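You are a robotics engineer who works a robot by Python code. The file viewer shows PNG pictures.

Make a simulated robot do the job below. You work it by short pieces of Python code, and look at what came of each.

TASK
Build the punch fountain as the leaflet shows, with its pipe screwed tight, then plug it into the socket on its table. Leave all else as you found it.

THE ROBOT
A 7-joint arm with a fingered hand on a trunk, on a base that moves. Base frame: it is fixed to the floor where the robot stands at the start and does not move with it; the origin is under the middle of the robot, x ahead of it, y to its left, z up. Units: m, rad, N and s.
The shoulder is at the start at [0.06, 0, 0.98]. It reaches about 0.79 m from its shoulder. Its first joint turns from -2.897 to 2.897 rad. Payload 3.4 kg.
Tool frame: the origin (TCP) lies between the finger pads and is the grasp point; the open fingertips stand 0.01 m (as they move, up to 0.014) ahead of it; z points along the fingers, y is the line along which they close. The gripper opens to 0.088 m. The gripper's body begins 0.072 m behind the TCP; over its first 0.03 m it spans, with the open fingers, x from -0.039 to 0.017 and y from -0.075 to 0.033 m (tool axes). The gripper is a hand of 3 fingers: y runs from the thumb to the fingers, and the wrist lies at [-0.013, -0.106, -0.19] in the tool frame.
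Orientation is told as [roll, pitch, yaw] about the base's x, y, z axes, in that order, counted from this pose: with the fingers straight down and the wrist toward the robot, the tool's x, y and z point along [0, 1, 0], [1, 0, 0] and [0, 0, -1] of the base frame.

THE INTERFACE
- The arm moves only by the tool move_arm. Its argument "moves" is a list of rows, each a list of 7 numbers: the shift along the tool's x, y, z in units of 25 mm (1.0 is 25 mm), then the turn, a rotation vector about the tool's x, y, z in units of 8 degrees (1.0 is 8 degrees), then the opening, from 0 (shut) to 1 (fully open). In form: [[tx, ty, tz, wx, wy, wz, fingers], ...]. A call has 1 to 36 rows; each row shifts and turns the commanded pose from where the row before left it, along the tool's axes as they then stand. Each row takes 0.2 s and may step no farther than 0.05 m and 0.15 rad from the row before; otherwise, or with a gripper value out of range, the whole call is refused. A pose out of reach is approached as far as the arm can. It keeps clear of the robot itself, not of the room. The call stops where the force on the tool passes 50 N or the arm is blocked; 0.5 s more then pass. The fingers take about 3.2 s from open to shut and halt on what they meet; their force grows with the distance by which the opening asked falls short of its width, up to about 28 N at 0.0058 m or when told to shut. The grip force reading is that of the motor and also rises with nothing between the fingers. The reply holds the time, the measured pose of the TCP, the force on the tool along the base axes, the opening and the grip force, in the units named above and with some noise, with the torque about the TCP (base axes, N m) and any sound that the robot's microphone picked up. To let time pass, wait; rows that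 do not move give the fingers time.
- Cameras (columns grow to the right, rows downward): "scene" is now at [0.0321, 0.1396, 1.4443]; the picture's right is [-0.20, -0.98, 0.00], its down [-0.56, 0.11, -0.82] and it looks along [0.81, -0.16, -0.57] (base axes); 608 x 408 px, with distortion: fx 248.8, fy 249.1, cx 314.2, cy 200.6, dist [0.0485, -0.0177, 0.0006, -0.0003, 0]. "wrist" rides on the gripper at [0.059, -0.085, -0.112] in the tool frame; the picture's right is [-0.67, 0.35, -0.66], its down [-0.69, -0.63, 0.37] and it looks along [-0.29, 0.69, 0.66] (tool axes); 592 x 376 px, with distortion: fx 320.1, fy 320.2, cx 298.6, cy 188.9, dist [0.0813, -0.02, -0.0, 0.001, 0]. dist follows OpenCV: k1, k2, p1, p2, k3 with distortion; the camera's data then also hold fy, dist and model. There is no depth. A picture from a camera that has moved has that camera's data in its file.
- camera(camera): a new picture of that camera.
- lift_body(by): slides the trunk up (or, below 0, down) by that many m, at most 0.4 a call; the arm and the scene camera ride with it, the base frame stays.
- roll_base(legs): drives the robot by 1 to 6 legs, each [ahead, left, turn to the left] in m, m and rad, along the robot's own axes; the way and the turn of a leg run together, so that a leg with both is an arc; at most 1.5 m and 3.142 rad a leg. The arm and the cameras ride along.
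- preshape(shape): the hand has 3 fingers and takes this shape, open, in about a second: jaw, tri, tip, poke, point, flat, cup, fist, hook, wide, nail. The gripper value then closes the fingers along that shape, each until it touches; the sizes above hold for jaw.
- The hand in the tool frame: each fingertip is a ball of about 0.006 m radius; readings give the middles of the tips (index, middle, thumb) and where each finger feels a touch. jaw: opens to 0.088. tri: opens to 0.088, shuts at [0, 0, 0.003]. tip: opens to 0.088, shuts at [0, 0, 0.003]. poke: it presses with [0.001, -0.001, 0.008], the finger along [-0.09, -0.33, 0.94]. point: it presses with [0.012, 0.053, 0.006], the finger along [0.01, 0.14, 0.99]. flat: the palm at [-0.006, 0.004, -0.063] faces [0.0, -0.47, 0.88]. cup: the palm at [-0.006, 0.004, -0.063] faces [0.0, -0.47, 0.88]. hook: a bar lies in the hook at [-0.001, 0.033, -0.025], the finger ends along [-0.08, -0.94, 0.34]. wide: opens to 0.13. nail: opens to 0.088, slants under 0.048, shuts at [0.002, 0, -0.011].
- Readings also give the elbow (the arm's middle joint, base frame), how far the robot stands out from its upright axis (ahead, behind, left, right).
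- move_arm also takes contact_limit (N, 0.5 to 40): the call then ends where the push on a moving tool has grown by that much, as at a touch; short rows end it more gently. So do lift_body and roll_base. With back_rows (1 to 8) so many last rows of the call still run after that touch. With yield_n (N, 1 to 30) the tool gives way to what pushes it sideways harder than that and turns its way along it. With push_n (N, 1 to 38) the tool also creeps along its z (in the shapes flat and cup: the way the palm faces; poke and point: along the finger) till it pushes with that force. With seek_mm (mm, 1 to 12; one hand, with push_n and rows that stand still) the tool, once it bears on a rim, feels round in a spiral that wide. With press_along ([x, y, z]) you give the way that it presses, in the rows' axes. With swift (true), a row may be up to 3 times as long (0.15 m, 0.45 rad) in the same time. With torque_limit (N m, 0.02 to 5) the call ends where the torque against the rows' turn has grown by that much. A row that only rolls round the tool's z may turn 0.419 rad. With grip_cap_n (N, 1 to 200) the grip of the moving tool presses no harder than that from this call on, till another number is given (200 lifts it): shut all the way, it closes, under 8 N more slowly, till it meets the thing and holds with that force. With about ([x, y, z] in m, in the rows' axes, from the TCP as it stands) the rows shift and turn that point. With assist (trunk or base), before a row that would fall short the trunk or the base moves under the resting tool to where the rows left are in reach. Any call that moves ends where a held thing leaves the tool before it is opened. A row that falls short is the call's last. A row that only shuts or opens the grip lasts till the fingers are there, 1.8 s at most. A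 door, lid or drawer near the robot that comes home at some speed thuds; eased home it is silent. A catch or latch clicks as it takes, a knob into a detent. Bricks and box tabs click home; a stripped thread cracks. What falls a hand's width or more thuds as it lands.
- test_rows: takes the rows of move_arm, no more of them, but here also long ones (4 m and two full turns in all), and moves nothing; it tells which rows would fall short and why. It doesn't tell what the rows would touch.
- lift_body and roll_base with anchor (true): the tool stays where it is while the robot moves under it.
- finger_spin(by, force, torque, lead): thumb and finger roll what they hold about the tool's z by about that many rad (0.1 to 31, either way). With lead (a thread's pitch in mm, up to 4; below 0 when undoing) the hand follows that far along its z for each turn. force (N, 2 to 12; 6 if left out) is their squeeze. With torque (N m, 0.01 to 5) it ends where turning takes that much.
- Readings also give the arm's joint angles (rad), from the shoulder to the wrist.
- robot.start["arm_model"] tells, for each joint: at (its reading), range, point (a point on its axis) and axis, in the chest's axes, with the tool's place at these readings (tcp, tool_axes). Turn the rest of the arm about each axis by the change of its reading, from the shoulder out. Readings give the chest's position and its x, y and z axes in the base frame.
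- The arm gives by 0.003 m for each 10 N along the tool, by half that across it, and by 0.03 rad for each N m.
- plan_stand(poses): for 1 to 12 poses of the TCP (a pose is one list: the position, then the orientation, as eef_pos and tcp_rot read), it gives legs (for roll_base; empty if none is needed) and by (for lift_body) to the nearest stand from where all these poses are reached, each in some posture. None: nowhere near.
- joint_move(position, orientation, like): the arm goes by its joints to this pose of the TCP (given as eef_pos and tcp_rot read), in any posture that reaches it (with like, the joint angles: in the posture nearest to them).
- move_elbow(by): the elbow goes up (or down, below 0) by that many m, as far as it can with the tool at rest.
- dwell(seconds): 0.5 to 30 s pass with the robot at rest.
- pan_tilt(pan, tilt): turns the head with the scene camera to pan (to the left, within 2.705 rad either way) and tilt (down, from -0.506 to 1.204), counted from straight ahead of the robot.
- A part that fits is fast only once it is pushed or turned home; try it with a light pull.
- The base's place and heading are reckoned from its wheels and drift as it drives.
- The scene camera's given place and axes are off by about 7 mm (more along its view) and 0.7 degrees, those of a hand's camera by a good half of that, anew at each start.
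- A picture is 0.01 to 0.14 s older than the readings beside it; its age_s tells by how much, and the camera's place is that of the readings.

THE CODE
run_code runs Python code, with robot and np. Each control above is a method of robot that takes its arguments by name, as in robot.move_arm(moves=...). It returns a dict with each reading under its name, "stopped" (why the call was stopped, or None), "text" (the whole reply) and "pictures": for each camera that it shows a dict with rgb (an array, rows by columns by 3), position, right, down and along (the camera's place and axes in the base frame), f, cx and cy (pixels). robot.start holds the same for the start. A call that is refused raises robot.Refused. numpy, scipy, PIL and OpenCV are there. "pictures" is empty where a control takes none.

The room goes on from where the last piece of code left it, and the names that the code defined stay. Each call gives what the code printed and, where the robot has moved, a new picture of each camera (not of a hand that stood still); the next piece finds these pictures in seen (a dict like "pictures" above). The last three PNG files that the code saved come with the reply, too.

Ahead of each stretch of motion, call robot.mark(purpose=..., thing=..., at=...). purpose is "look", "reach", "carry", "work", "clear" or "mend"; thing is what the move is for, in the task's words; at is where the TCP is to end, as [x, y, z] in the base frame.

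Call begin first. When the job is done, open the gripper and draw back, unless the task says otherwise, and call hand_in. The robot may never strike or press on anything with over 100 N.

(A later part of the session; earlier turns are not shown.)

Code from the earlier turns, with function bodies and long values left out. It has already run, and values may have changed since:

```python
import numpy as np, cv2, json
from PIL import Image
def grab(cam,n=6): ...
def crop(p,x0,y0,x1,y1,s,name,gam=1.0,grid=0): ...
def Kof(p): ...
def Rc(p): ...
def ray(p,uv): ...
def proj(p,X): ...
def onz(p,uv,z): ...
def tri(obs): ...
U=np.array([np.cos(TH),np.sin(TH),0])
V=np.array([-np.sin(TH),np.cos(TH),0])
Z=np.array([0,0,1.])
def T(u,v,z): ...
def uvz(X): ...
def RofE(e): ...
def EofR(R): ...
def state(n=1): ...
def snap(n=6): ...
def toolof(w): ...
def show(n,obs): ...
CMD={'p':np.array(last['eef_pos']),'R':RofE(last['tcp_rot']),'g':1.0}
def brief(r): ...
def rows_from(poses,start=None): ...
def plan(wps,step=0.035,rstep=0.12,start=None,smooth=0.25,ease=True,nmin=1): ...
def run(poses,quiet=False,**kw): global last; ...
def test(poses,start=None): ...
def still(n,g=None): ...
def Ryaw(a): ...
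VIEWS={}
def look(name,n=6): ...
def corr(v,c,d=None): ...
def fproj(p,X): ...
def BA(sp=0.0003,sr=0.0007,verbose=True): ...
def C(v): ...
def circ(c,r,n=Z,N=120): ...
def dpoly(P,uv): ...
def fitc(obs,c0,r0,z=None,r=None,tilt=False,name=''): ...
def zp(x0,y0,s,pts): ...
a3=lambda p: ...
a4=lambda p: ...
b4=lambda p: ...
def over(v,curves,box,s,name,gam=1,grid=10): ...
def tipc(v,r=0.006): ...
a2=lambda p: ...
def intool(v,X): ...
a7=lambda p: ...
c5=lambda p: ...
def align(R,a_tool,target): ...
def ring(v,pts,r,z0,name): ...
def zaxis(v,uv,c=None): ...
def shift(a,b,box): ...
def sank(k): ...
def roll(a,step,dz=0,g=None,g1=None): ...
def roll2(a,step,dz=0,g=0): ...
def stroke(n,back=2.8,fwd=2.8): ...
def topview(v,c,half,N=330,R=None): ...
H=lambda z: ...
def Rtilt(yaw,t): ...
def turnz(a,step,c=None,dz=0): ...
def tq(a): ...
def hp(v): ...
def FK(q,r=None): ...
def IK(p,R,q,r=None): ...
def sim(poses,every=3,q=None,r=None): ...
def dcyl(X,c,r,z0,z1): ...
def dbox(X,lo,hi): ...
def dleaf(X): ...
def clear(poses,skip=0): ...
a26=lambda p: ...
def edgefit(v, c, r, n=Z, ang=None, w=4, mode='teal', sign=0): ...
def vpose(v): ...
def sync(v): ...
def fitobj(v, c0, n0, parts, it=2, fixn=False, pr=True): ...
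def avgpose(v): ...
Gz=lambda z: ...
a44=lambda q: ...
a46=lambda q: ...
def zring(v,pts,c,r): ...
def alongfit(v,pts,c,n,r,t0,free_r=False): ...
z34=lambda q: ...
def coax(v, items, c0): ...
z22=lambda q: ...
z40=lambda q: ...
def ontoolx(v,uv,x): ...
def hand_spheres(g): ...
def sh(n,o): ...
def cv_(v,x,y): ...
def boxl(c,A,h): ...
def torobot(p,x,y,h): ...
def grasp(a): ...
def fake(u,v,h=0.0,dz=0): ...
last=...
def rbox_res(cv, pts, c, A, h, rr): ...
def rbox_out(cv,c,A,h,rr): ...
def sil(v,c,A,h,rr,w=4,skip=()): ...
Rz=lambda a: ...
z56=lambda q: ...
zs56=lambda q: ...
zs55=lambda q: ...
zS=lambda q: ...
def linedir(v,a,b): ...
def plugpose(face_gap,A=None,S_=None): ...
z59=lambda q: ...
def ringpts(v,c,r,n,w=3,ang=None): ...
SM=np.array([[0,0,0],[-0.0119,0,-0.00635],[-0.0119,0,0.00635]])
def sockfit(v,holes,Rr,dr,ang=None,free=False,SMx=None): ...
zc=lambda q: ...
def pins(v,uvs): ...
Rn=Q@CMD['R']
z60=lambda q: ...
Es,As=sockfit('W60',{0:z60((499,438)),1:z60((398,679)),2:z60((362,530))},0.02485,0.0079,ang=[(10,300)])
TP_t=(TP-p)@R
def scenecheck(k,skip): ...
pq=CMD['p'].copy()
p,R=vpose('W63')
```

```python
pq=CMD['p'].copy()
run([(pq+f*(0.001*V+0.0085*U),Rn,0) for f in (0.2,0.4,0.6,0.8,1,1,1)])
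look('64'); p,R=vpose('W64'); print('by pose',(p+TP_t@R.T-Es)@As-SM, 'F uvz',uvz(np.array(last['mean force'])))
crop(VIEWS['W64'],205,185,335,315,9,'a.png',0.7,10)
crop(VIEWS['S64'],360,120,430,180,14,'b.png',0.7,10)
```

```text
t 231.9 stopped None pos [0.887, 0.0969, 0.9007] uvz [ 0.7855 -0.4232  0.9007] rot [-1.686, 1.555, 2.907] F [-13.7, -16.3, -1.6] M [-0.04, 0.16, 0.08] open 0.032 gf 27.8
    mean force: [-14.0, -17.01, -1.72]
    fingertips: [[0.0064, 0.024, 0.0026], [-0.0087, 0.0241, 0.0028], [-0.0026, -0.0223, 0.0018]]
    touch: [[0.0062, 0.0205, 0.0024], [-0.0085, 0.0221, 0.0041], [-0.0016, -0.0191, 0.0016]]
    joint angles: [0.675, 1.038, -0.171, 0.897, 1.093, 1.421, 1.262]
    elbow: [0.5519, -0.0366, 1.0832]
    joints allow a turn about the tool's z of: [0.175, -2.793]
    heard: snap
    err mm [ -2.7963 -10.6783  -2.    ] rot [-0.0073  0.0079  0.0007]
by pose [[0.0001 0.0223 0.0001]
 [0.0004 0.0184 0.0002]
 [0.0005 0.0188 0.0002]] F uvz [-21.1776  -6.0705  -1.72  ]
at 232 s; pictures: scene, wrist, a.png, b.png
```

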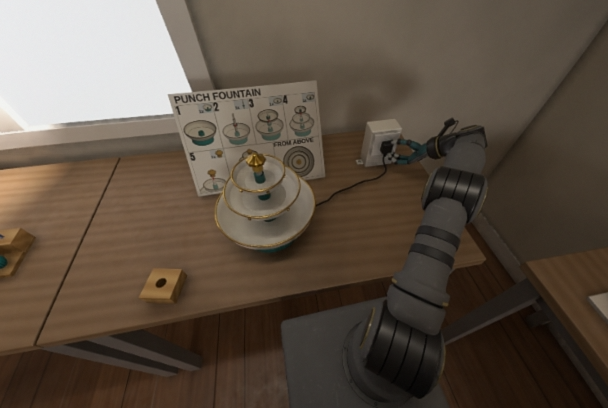

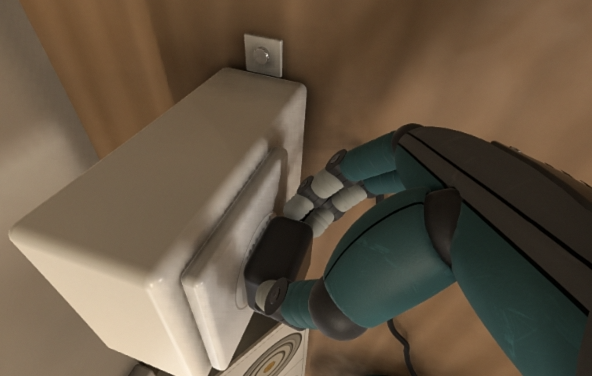

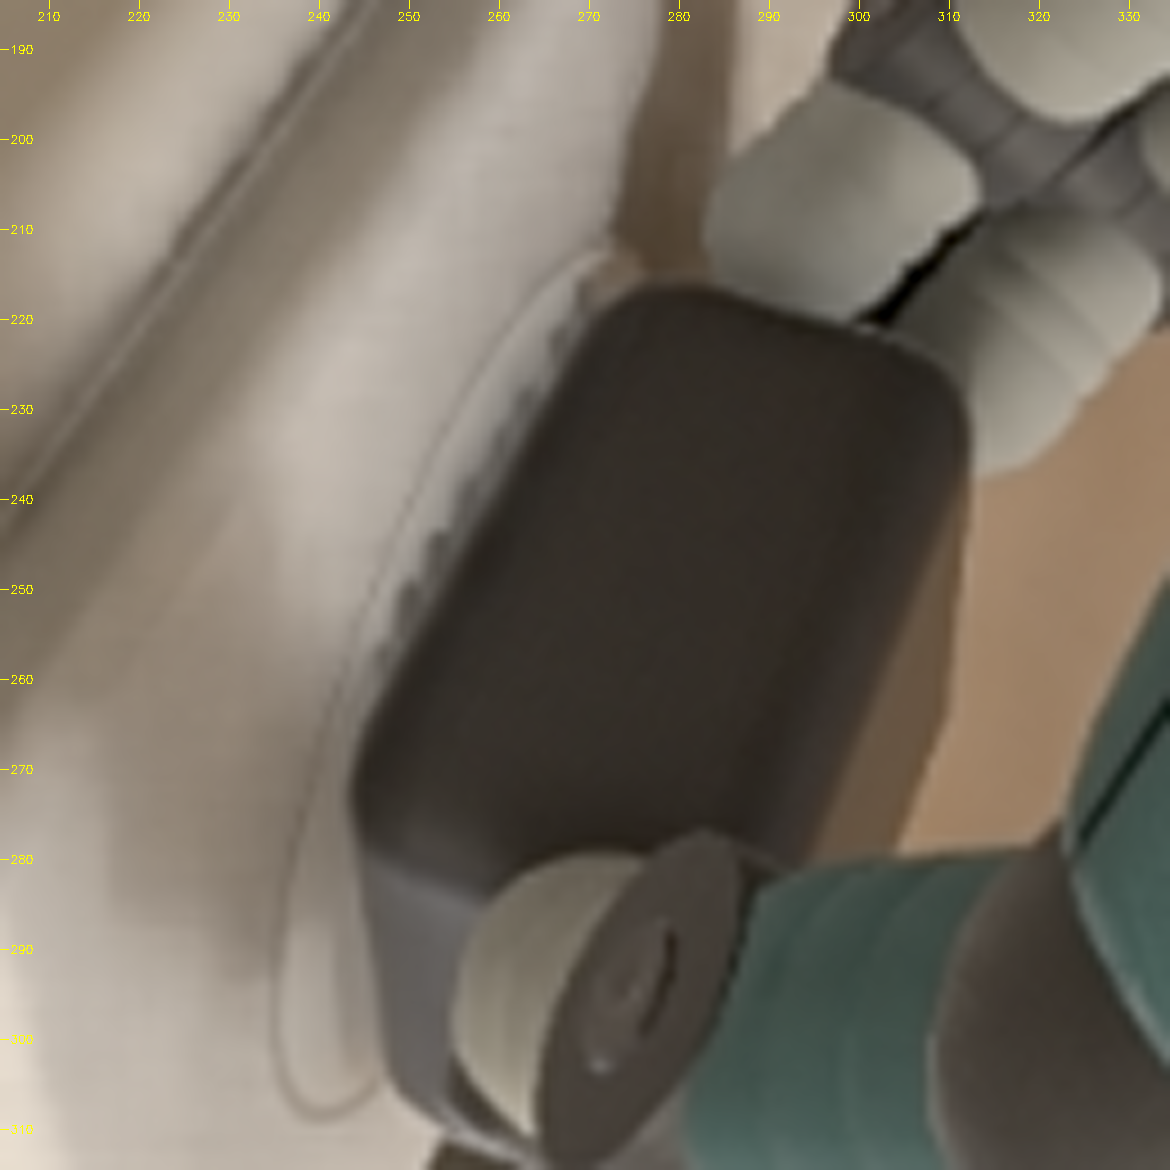

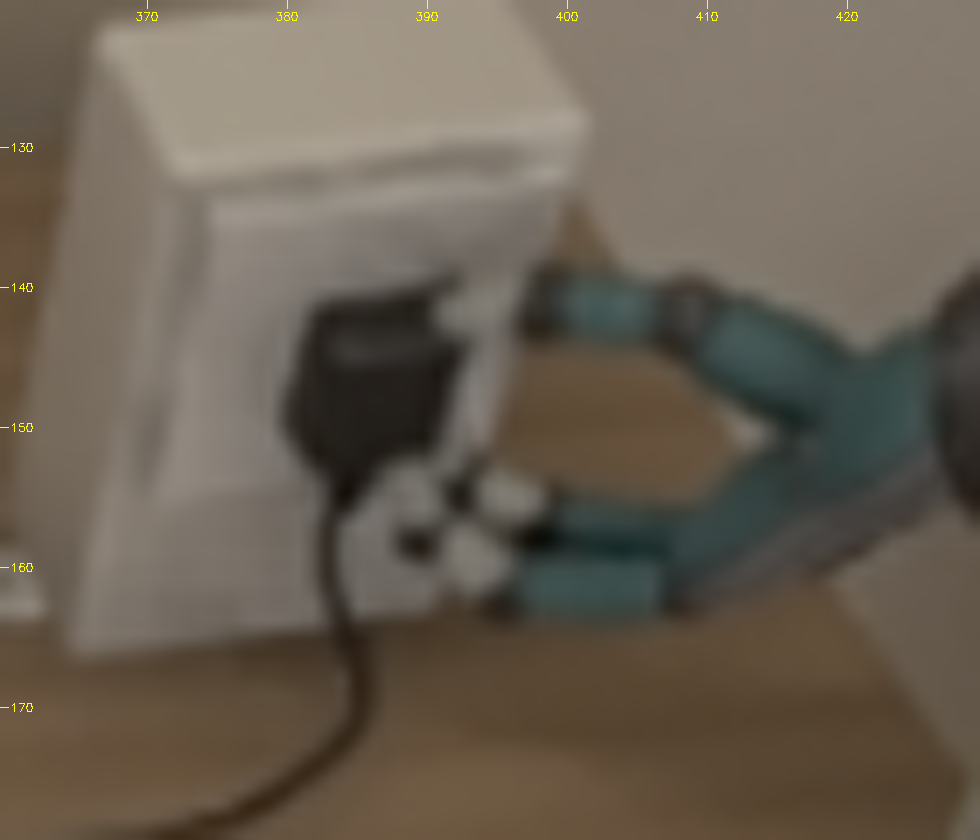

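```python
pq=CMD['p'].copy(); tg=T(0.782,-0.421,0.902); print(uvz(pq))
run([(pq+f*(tg-pq),Rn,0) for f in (0.3,0.6,0.85,1,1,1)])
look('65'); print('F uvz',uvz(np.array(last['mean force'])))
im=np.hstack([crop(VIEWS[f'W{k}'],220,195,320,315,7,None,0.7,10) for k in ('64','65')]); Image.fromarray(im).save('a.png')
```

```text
[ 0.7939 -0.416   0.9027]
t 233.3 stopped None pos [0.8839, 0.098, 0.9014] uvz [ 0.7836 -0.4206  0.9014] rot [-2.276, 1.559, 2.317] F [-0.7, 0.2, -1.8] M [0.02, 0.01, 0.06] open 0.0317 gf 27.5
    mean force: [-0.6, -0.29, -2.35]
    fingertips: [[0.0071, 0.0235, 0.0026], [-0.0076, 0.0237, 0.0019], [-0.0012, -0.0221, 0.0014]]
    touch: [[0.0062, 0.0212, 0.0023], [-0.0074, 0.0207, 0.0023], [-0.0016, -0.019, 0.0017]]
    joint angles: [0.681, 1.012, -0.168, 0.942, 1.098, 1.412, 1.232]
    elbow: [0.5544, -0.0365, 1.0901]
    joints allow a turn about the tool's z of: [0.175, -2.793]
    err mm [ 1.0593  1.2669 -0.6   ] rot [-0.0023  0.0005  0.0006]
F uvz [-0.6586  0.1014 -2.35  ]
at 233 s; pictures: scene, wrist, a.png
```

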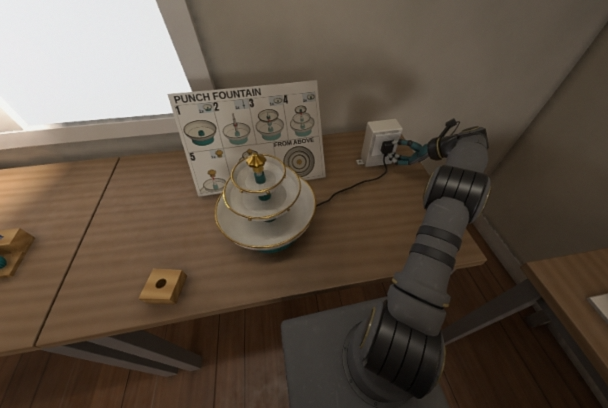

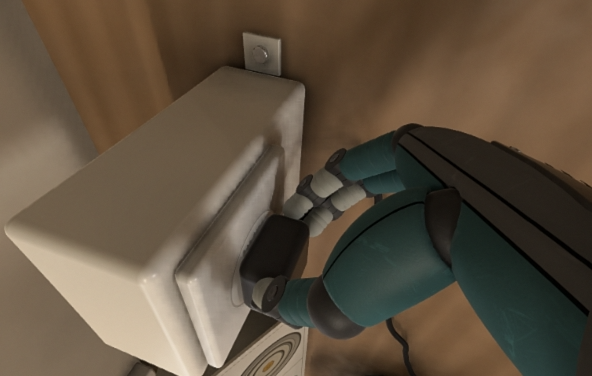

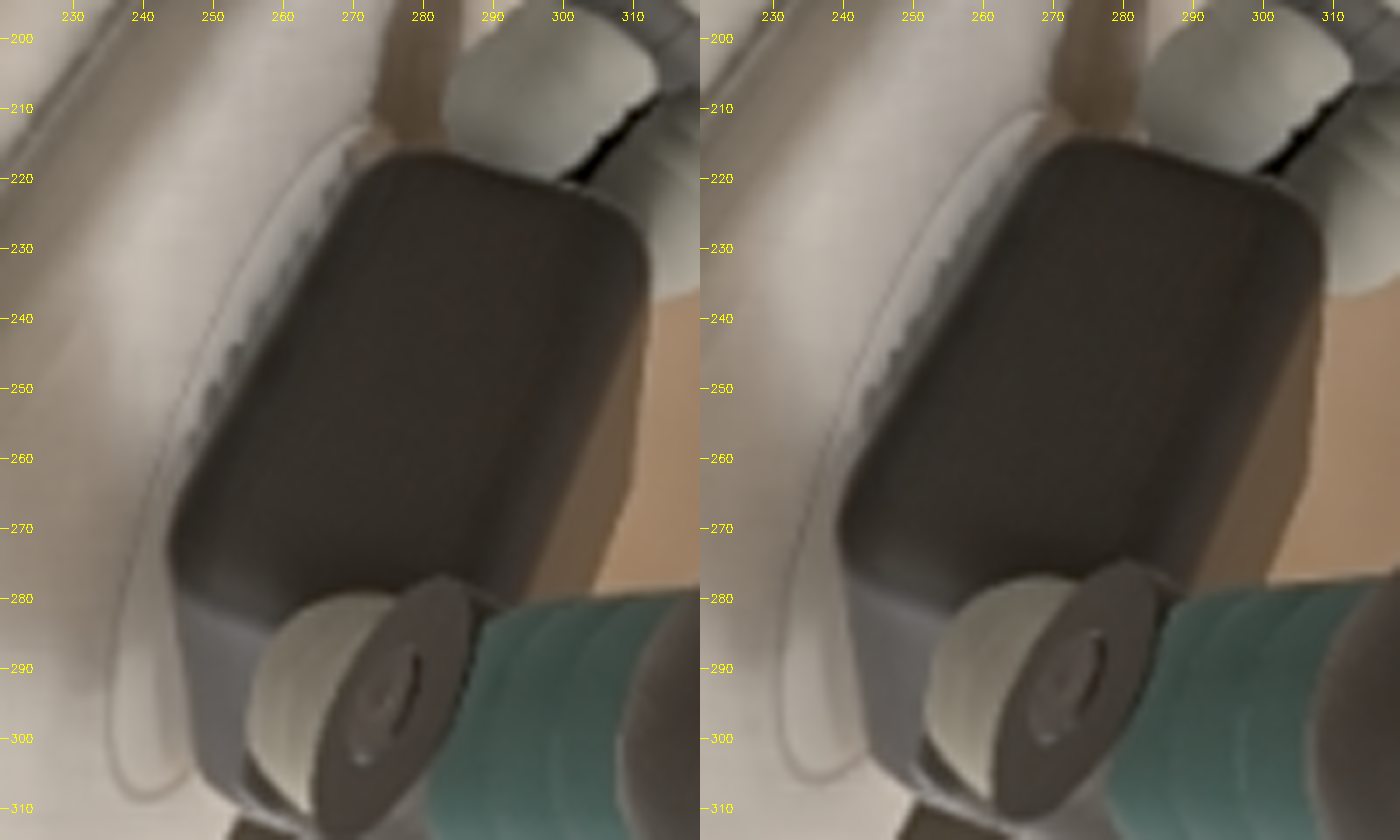

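```python
pq=CMD['p'].copy(); tg=pq-0.0025*U-0.0007*Z
run([(pq+f*(tg-pq),Rn,0) for f in (0.5,1,1,1)])
F=uvz(np.array(last['mean force'])); print('F uvz',F); look('66')
if F[0]>2:
    fin=T(0.66,-0.49,0.97)
    robot.mark(purpose="clear", thing="plug", at=list(fin))
    run([(pq-0.001*Z,Rn,0),(pq-0.001*Z,Rn,0.66)]); look('67')
    ps=plan([(CMD['p']-0.05*Rn[:,2],Rn,0.68),(fin,Rn,0.8)],step=0.02); clear(ps)
    run(ps); look('68')
    im=np.hstack([crop(VIEWS[f'W{k}'],220,195,320,315,7,None,0.7,10) for k in ('66','67')]); Image.fromarray(im).save('a.png')
    crop(VIEWS['S68'],130,75,430,315,4,'b.png',0.7)
```

```text
t 234.2 stopped None pos [0.8819, 0.0975, 0.9007] uvz [ 0.7817 -0.4198  0.9007] rot [-2.433, 1.558, 2.157] F [4.7, 0.8, 1.8] M [0.05, 0.02, -0.01] open 0.0317 gf 27.9
    mean force: [4.05, 1.14, 1.11]
    fingertips: [[0.0071, 0.0235, 0.0026], [-0.0076, 0.0237, 0.0019], [0.0, -0.0215, 0.0018]]
    touch: [[0.0071, 0.0204, 0.0026], [-0.007, 0.0212, 0.0036], [-0.0006, -0.019, 0.0024]]
    joint angles: [0.679, 1.004, -0.166, 0.963, 1.101, 1.405, 1.223]
    elbow: [0.5521, -0.0364, 1.0916]
    joints allow a turn about the tool's z of: [0.175, -2.967]
    err mm [ 1.1184  2.1847 -0.6   ] rot [-0.0003 -0.0004 -0.0024]
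F uvz [ 3.9822 -1.3579  1.11  ]
t 236.0 stopped None pos [0.8823, 0.0978, 0.9005] uvz [ 0.7822 -0.4198  0.9005] rot [-2.225, 1.56, 2.368] F [0.3, -0.1, 0.2] M [-0.01, -0.01, -0.01] open 0.0583 gf 0.0
    fingertips: [[0.0069, 0.0349, 0.0035], [-0.0074, 0.0366, 0.0023], [0.0005, -0.0354, 0.002]]
    joint angles: [0.677, 1.004, -0.168, 0.962, 1.098, 1.403, 1.225]
    elbow: [0.5517, -0.0348, 1.09]
    joints allow a turn about the tool's z of: [0.175, -2.967]
    err mm [-0.5407  1.0669 -0.5   ] rot [-0.0034  0.0003  0.0006]
{'pipe': (0.431, 0), 'basin': (0.308, 0), 'leaf': (0.218, 0), 'table': (0.051, 1), 'bowlL': (0.352, 0), 'bowlS': (0.389, 0), 'gold': (0.44, 0), 'sock': (0.011, 0)}
t 238.5 stopped None pos [0.8222, -0.0285, 0.9713] uvz [ 0.661  -0.4898  0.9713] rot [-2.251, 1.562, 2.341] F [-1.0, -0.2, 1.5] M [-0.01, -0.04, 0.03] open 0.0688 gf 0.1
    fingertips: [[0.0078, 0.041, 0.0035], [-0.007, 0.0404, 0.0028], [-0.0001, -0.0426, 0.0015]]
    joint angles: [0.892, 0.787, -0.227, 1.115, 1.023, 1.655, 1.117]
    elbow: [0.5138, -0.082, 1.1386]
    joints allow a turn about the tool's z of: [0.349, -3.316]
    err mm [0.7121 0.7861 1.3   ] rot [-0.0046 -0.0013 -0.0004]
at 239 s; pictures: scene, wrist, a.png, b.png
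```

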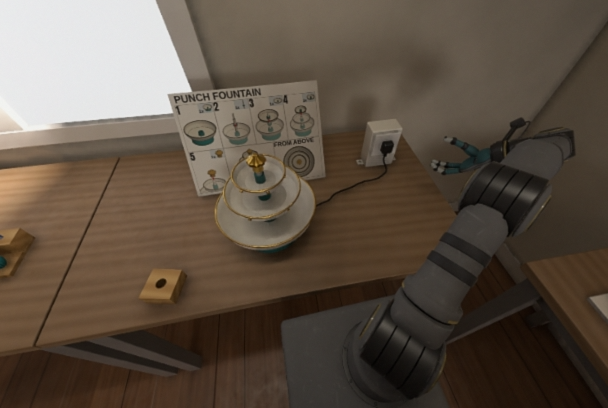

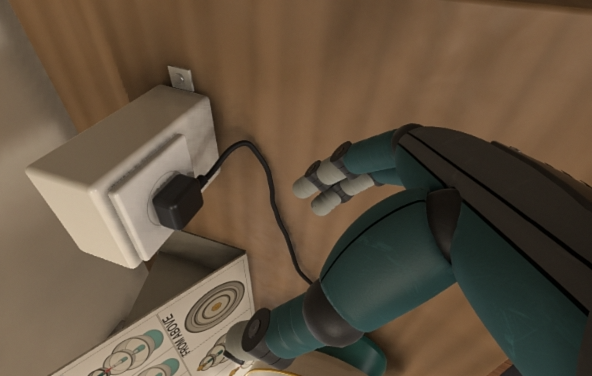

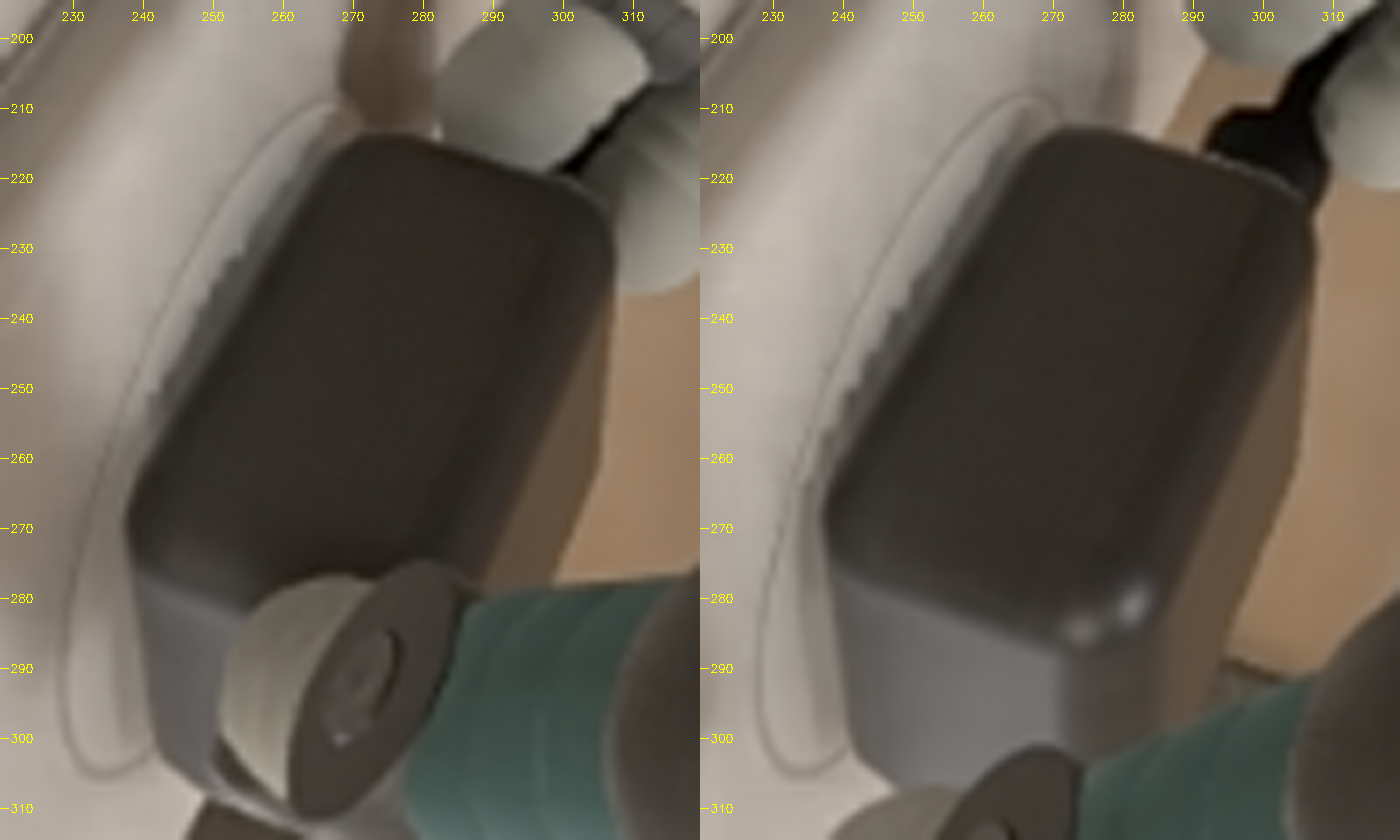

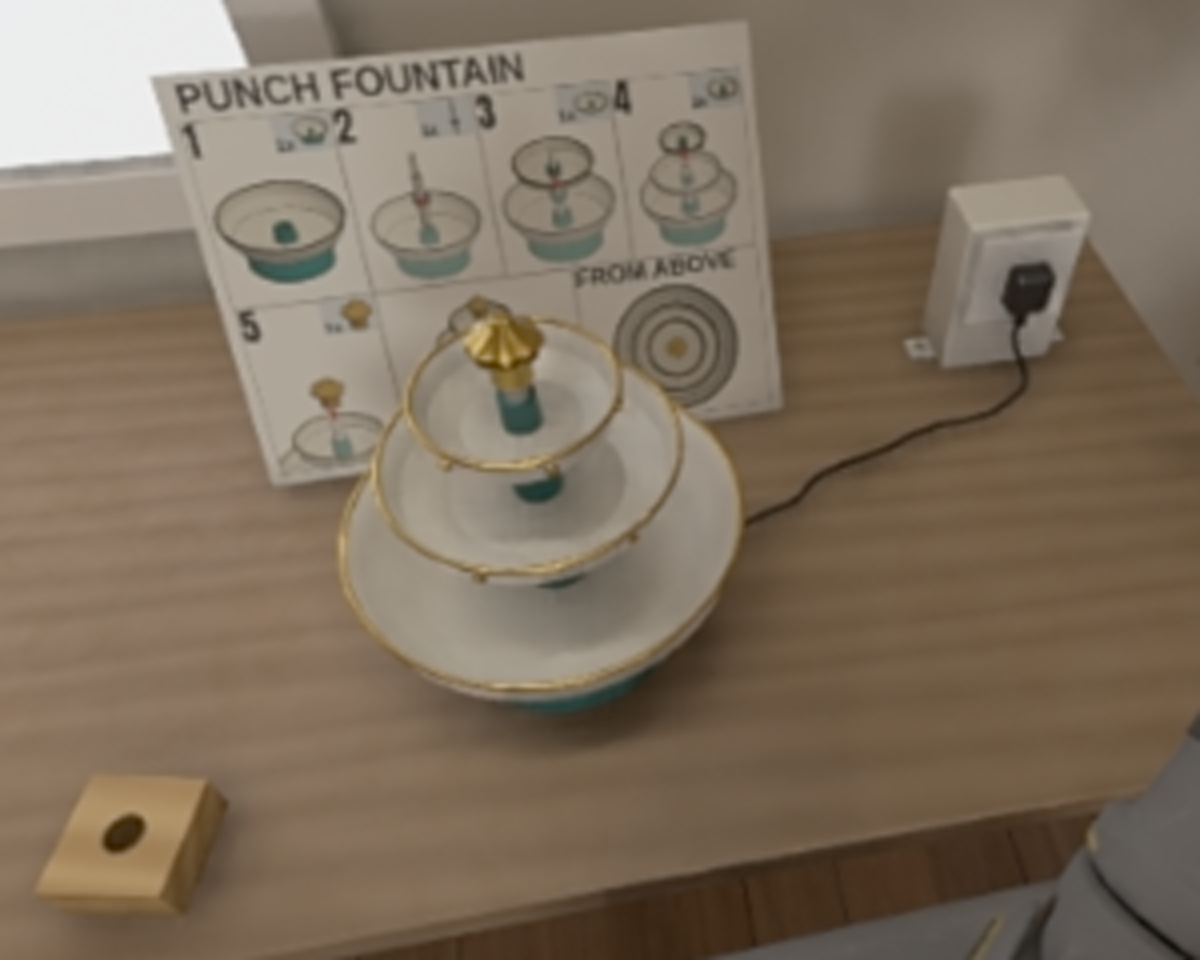

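Request:
hand_in()

```text
Handed in.
```

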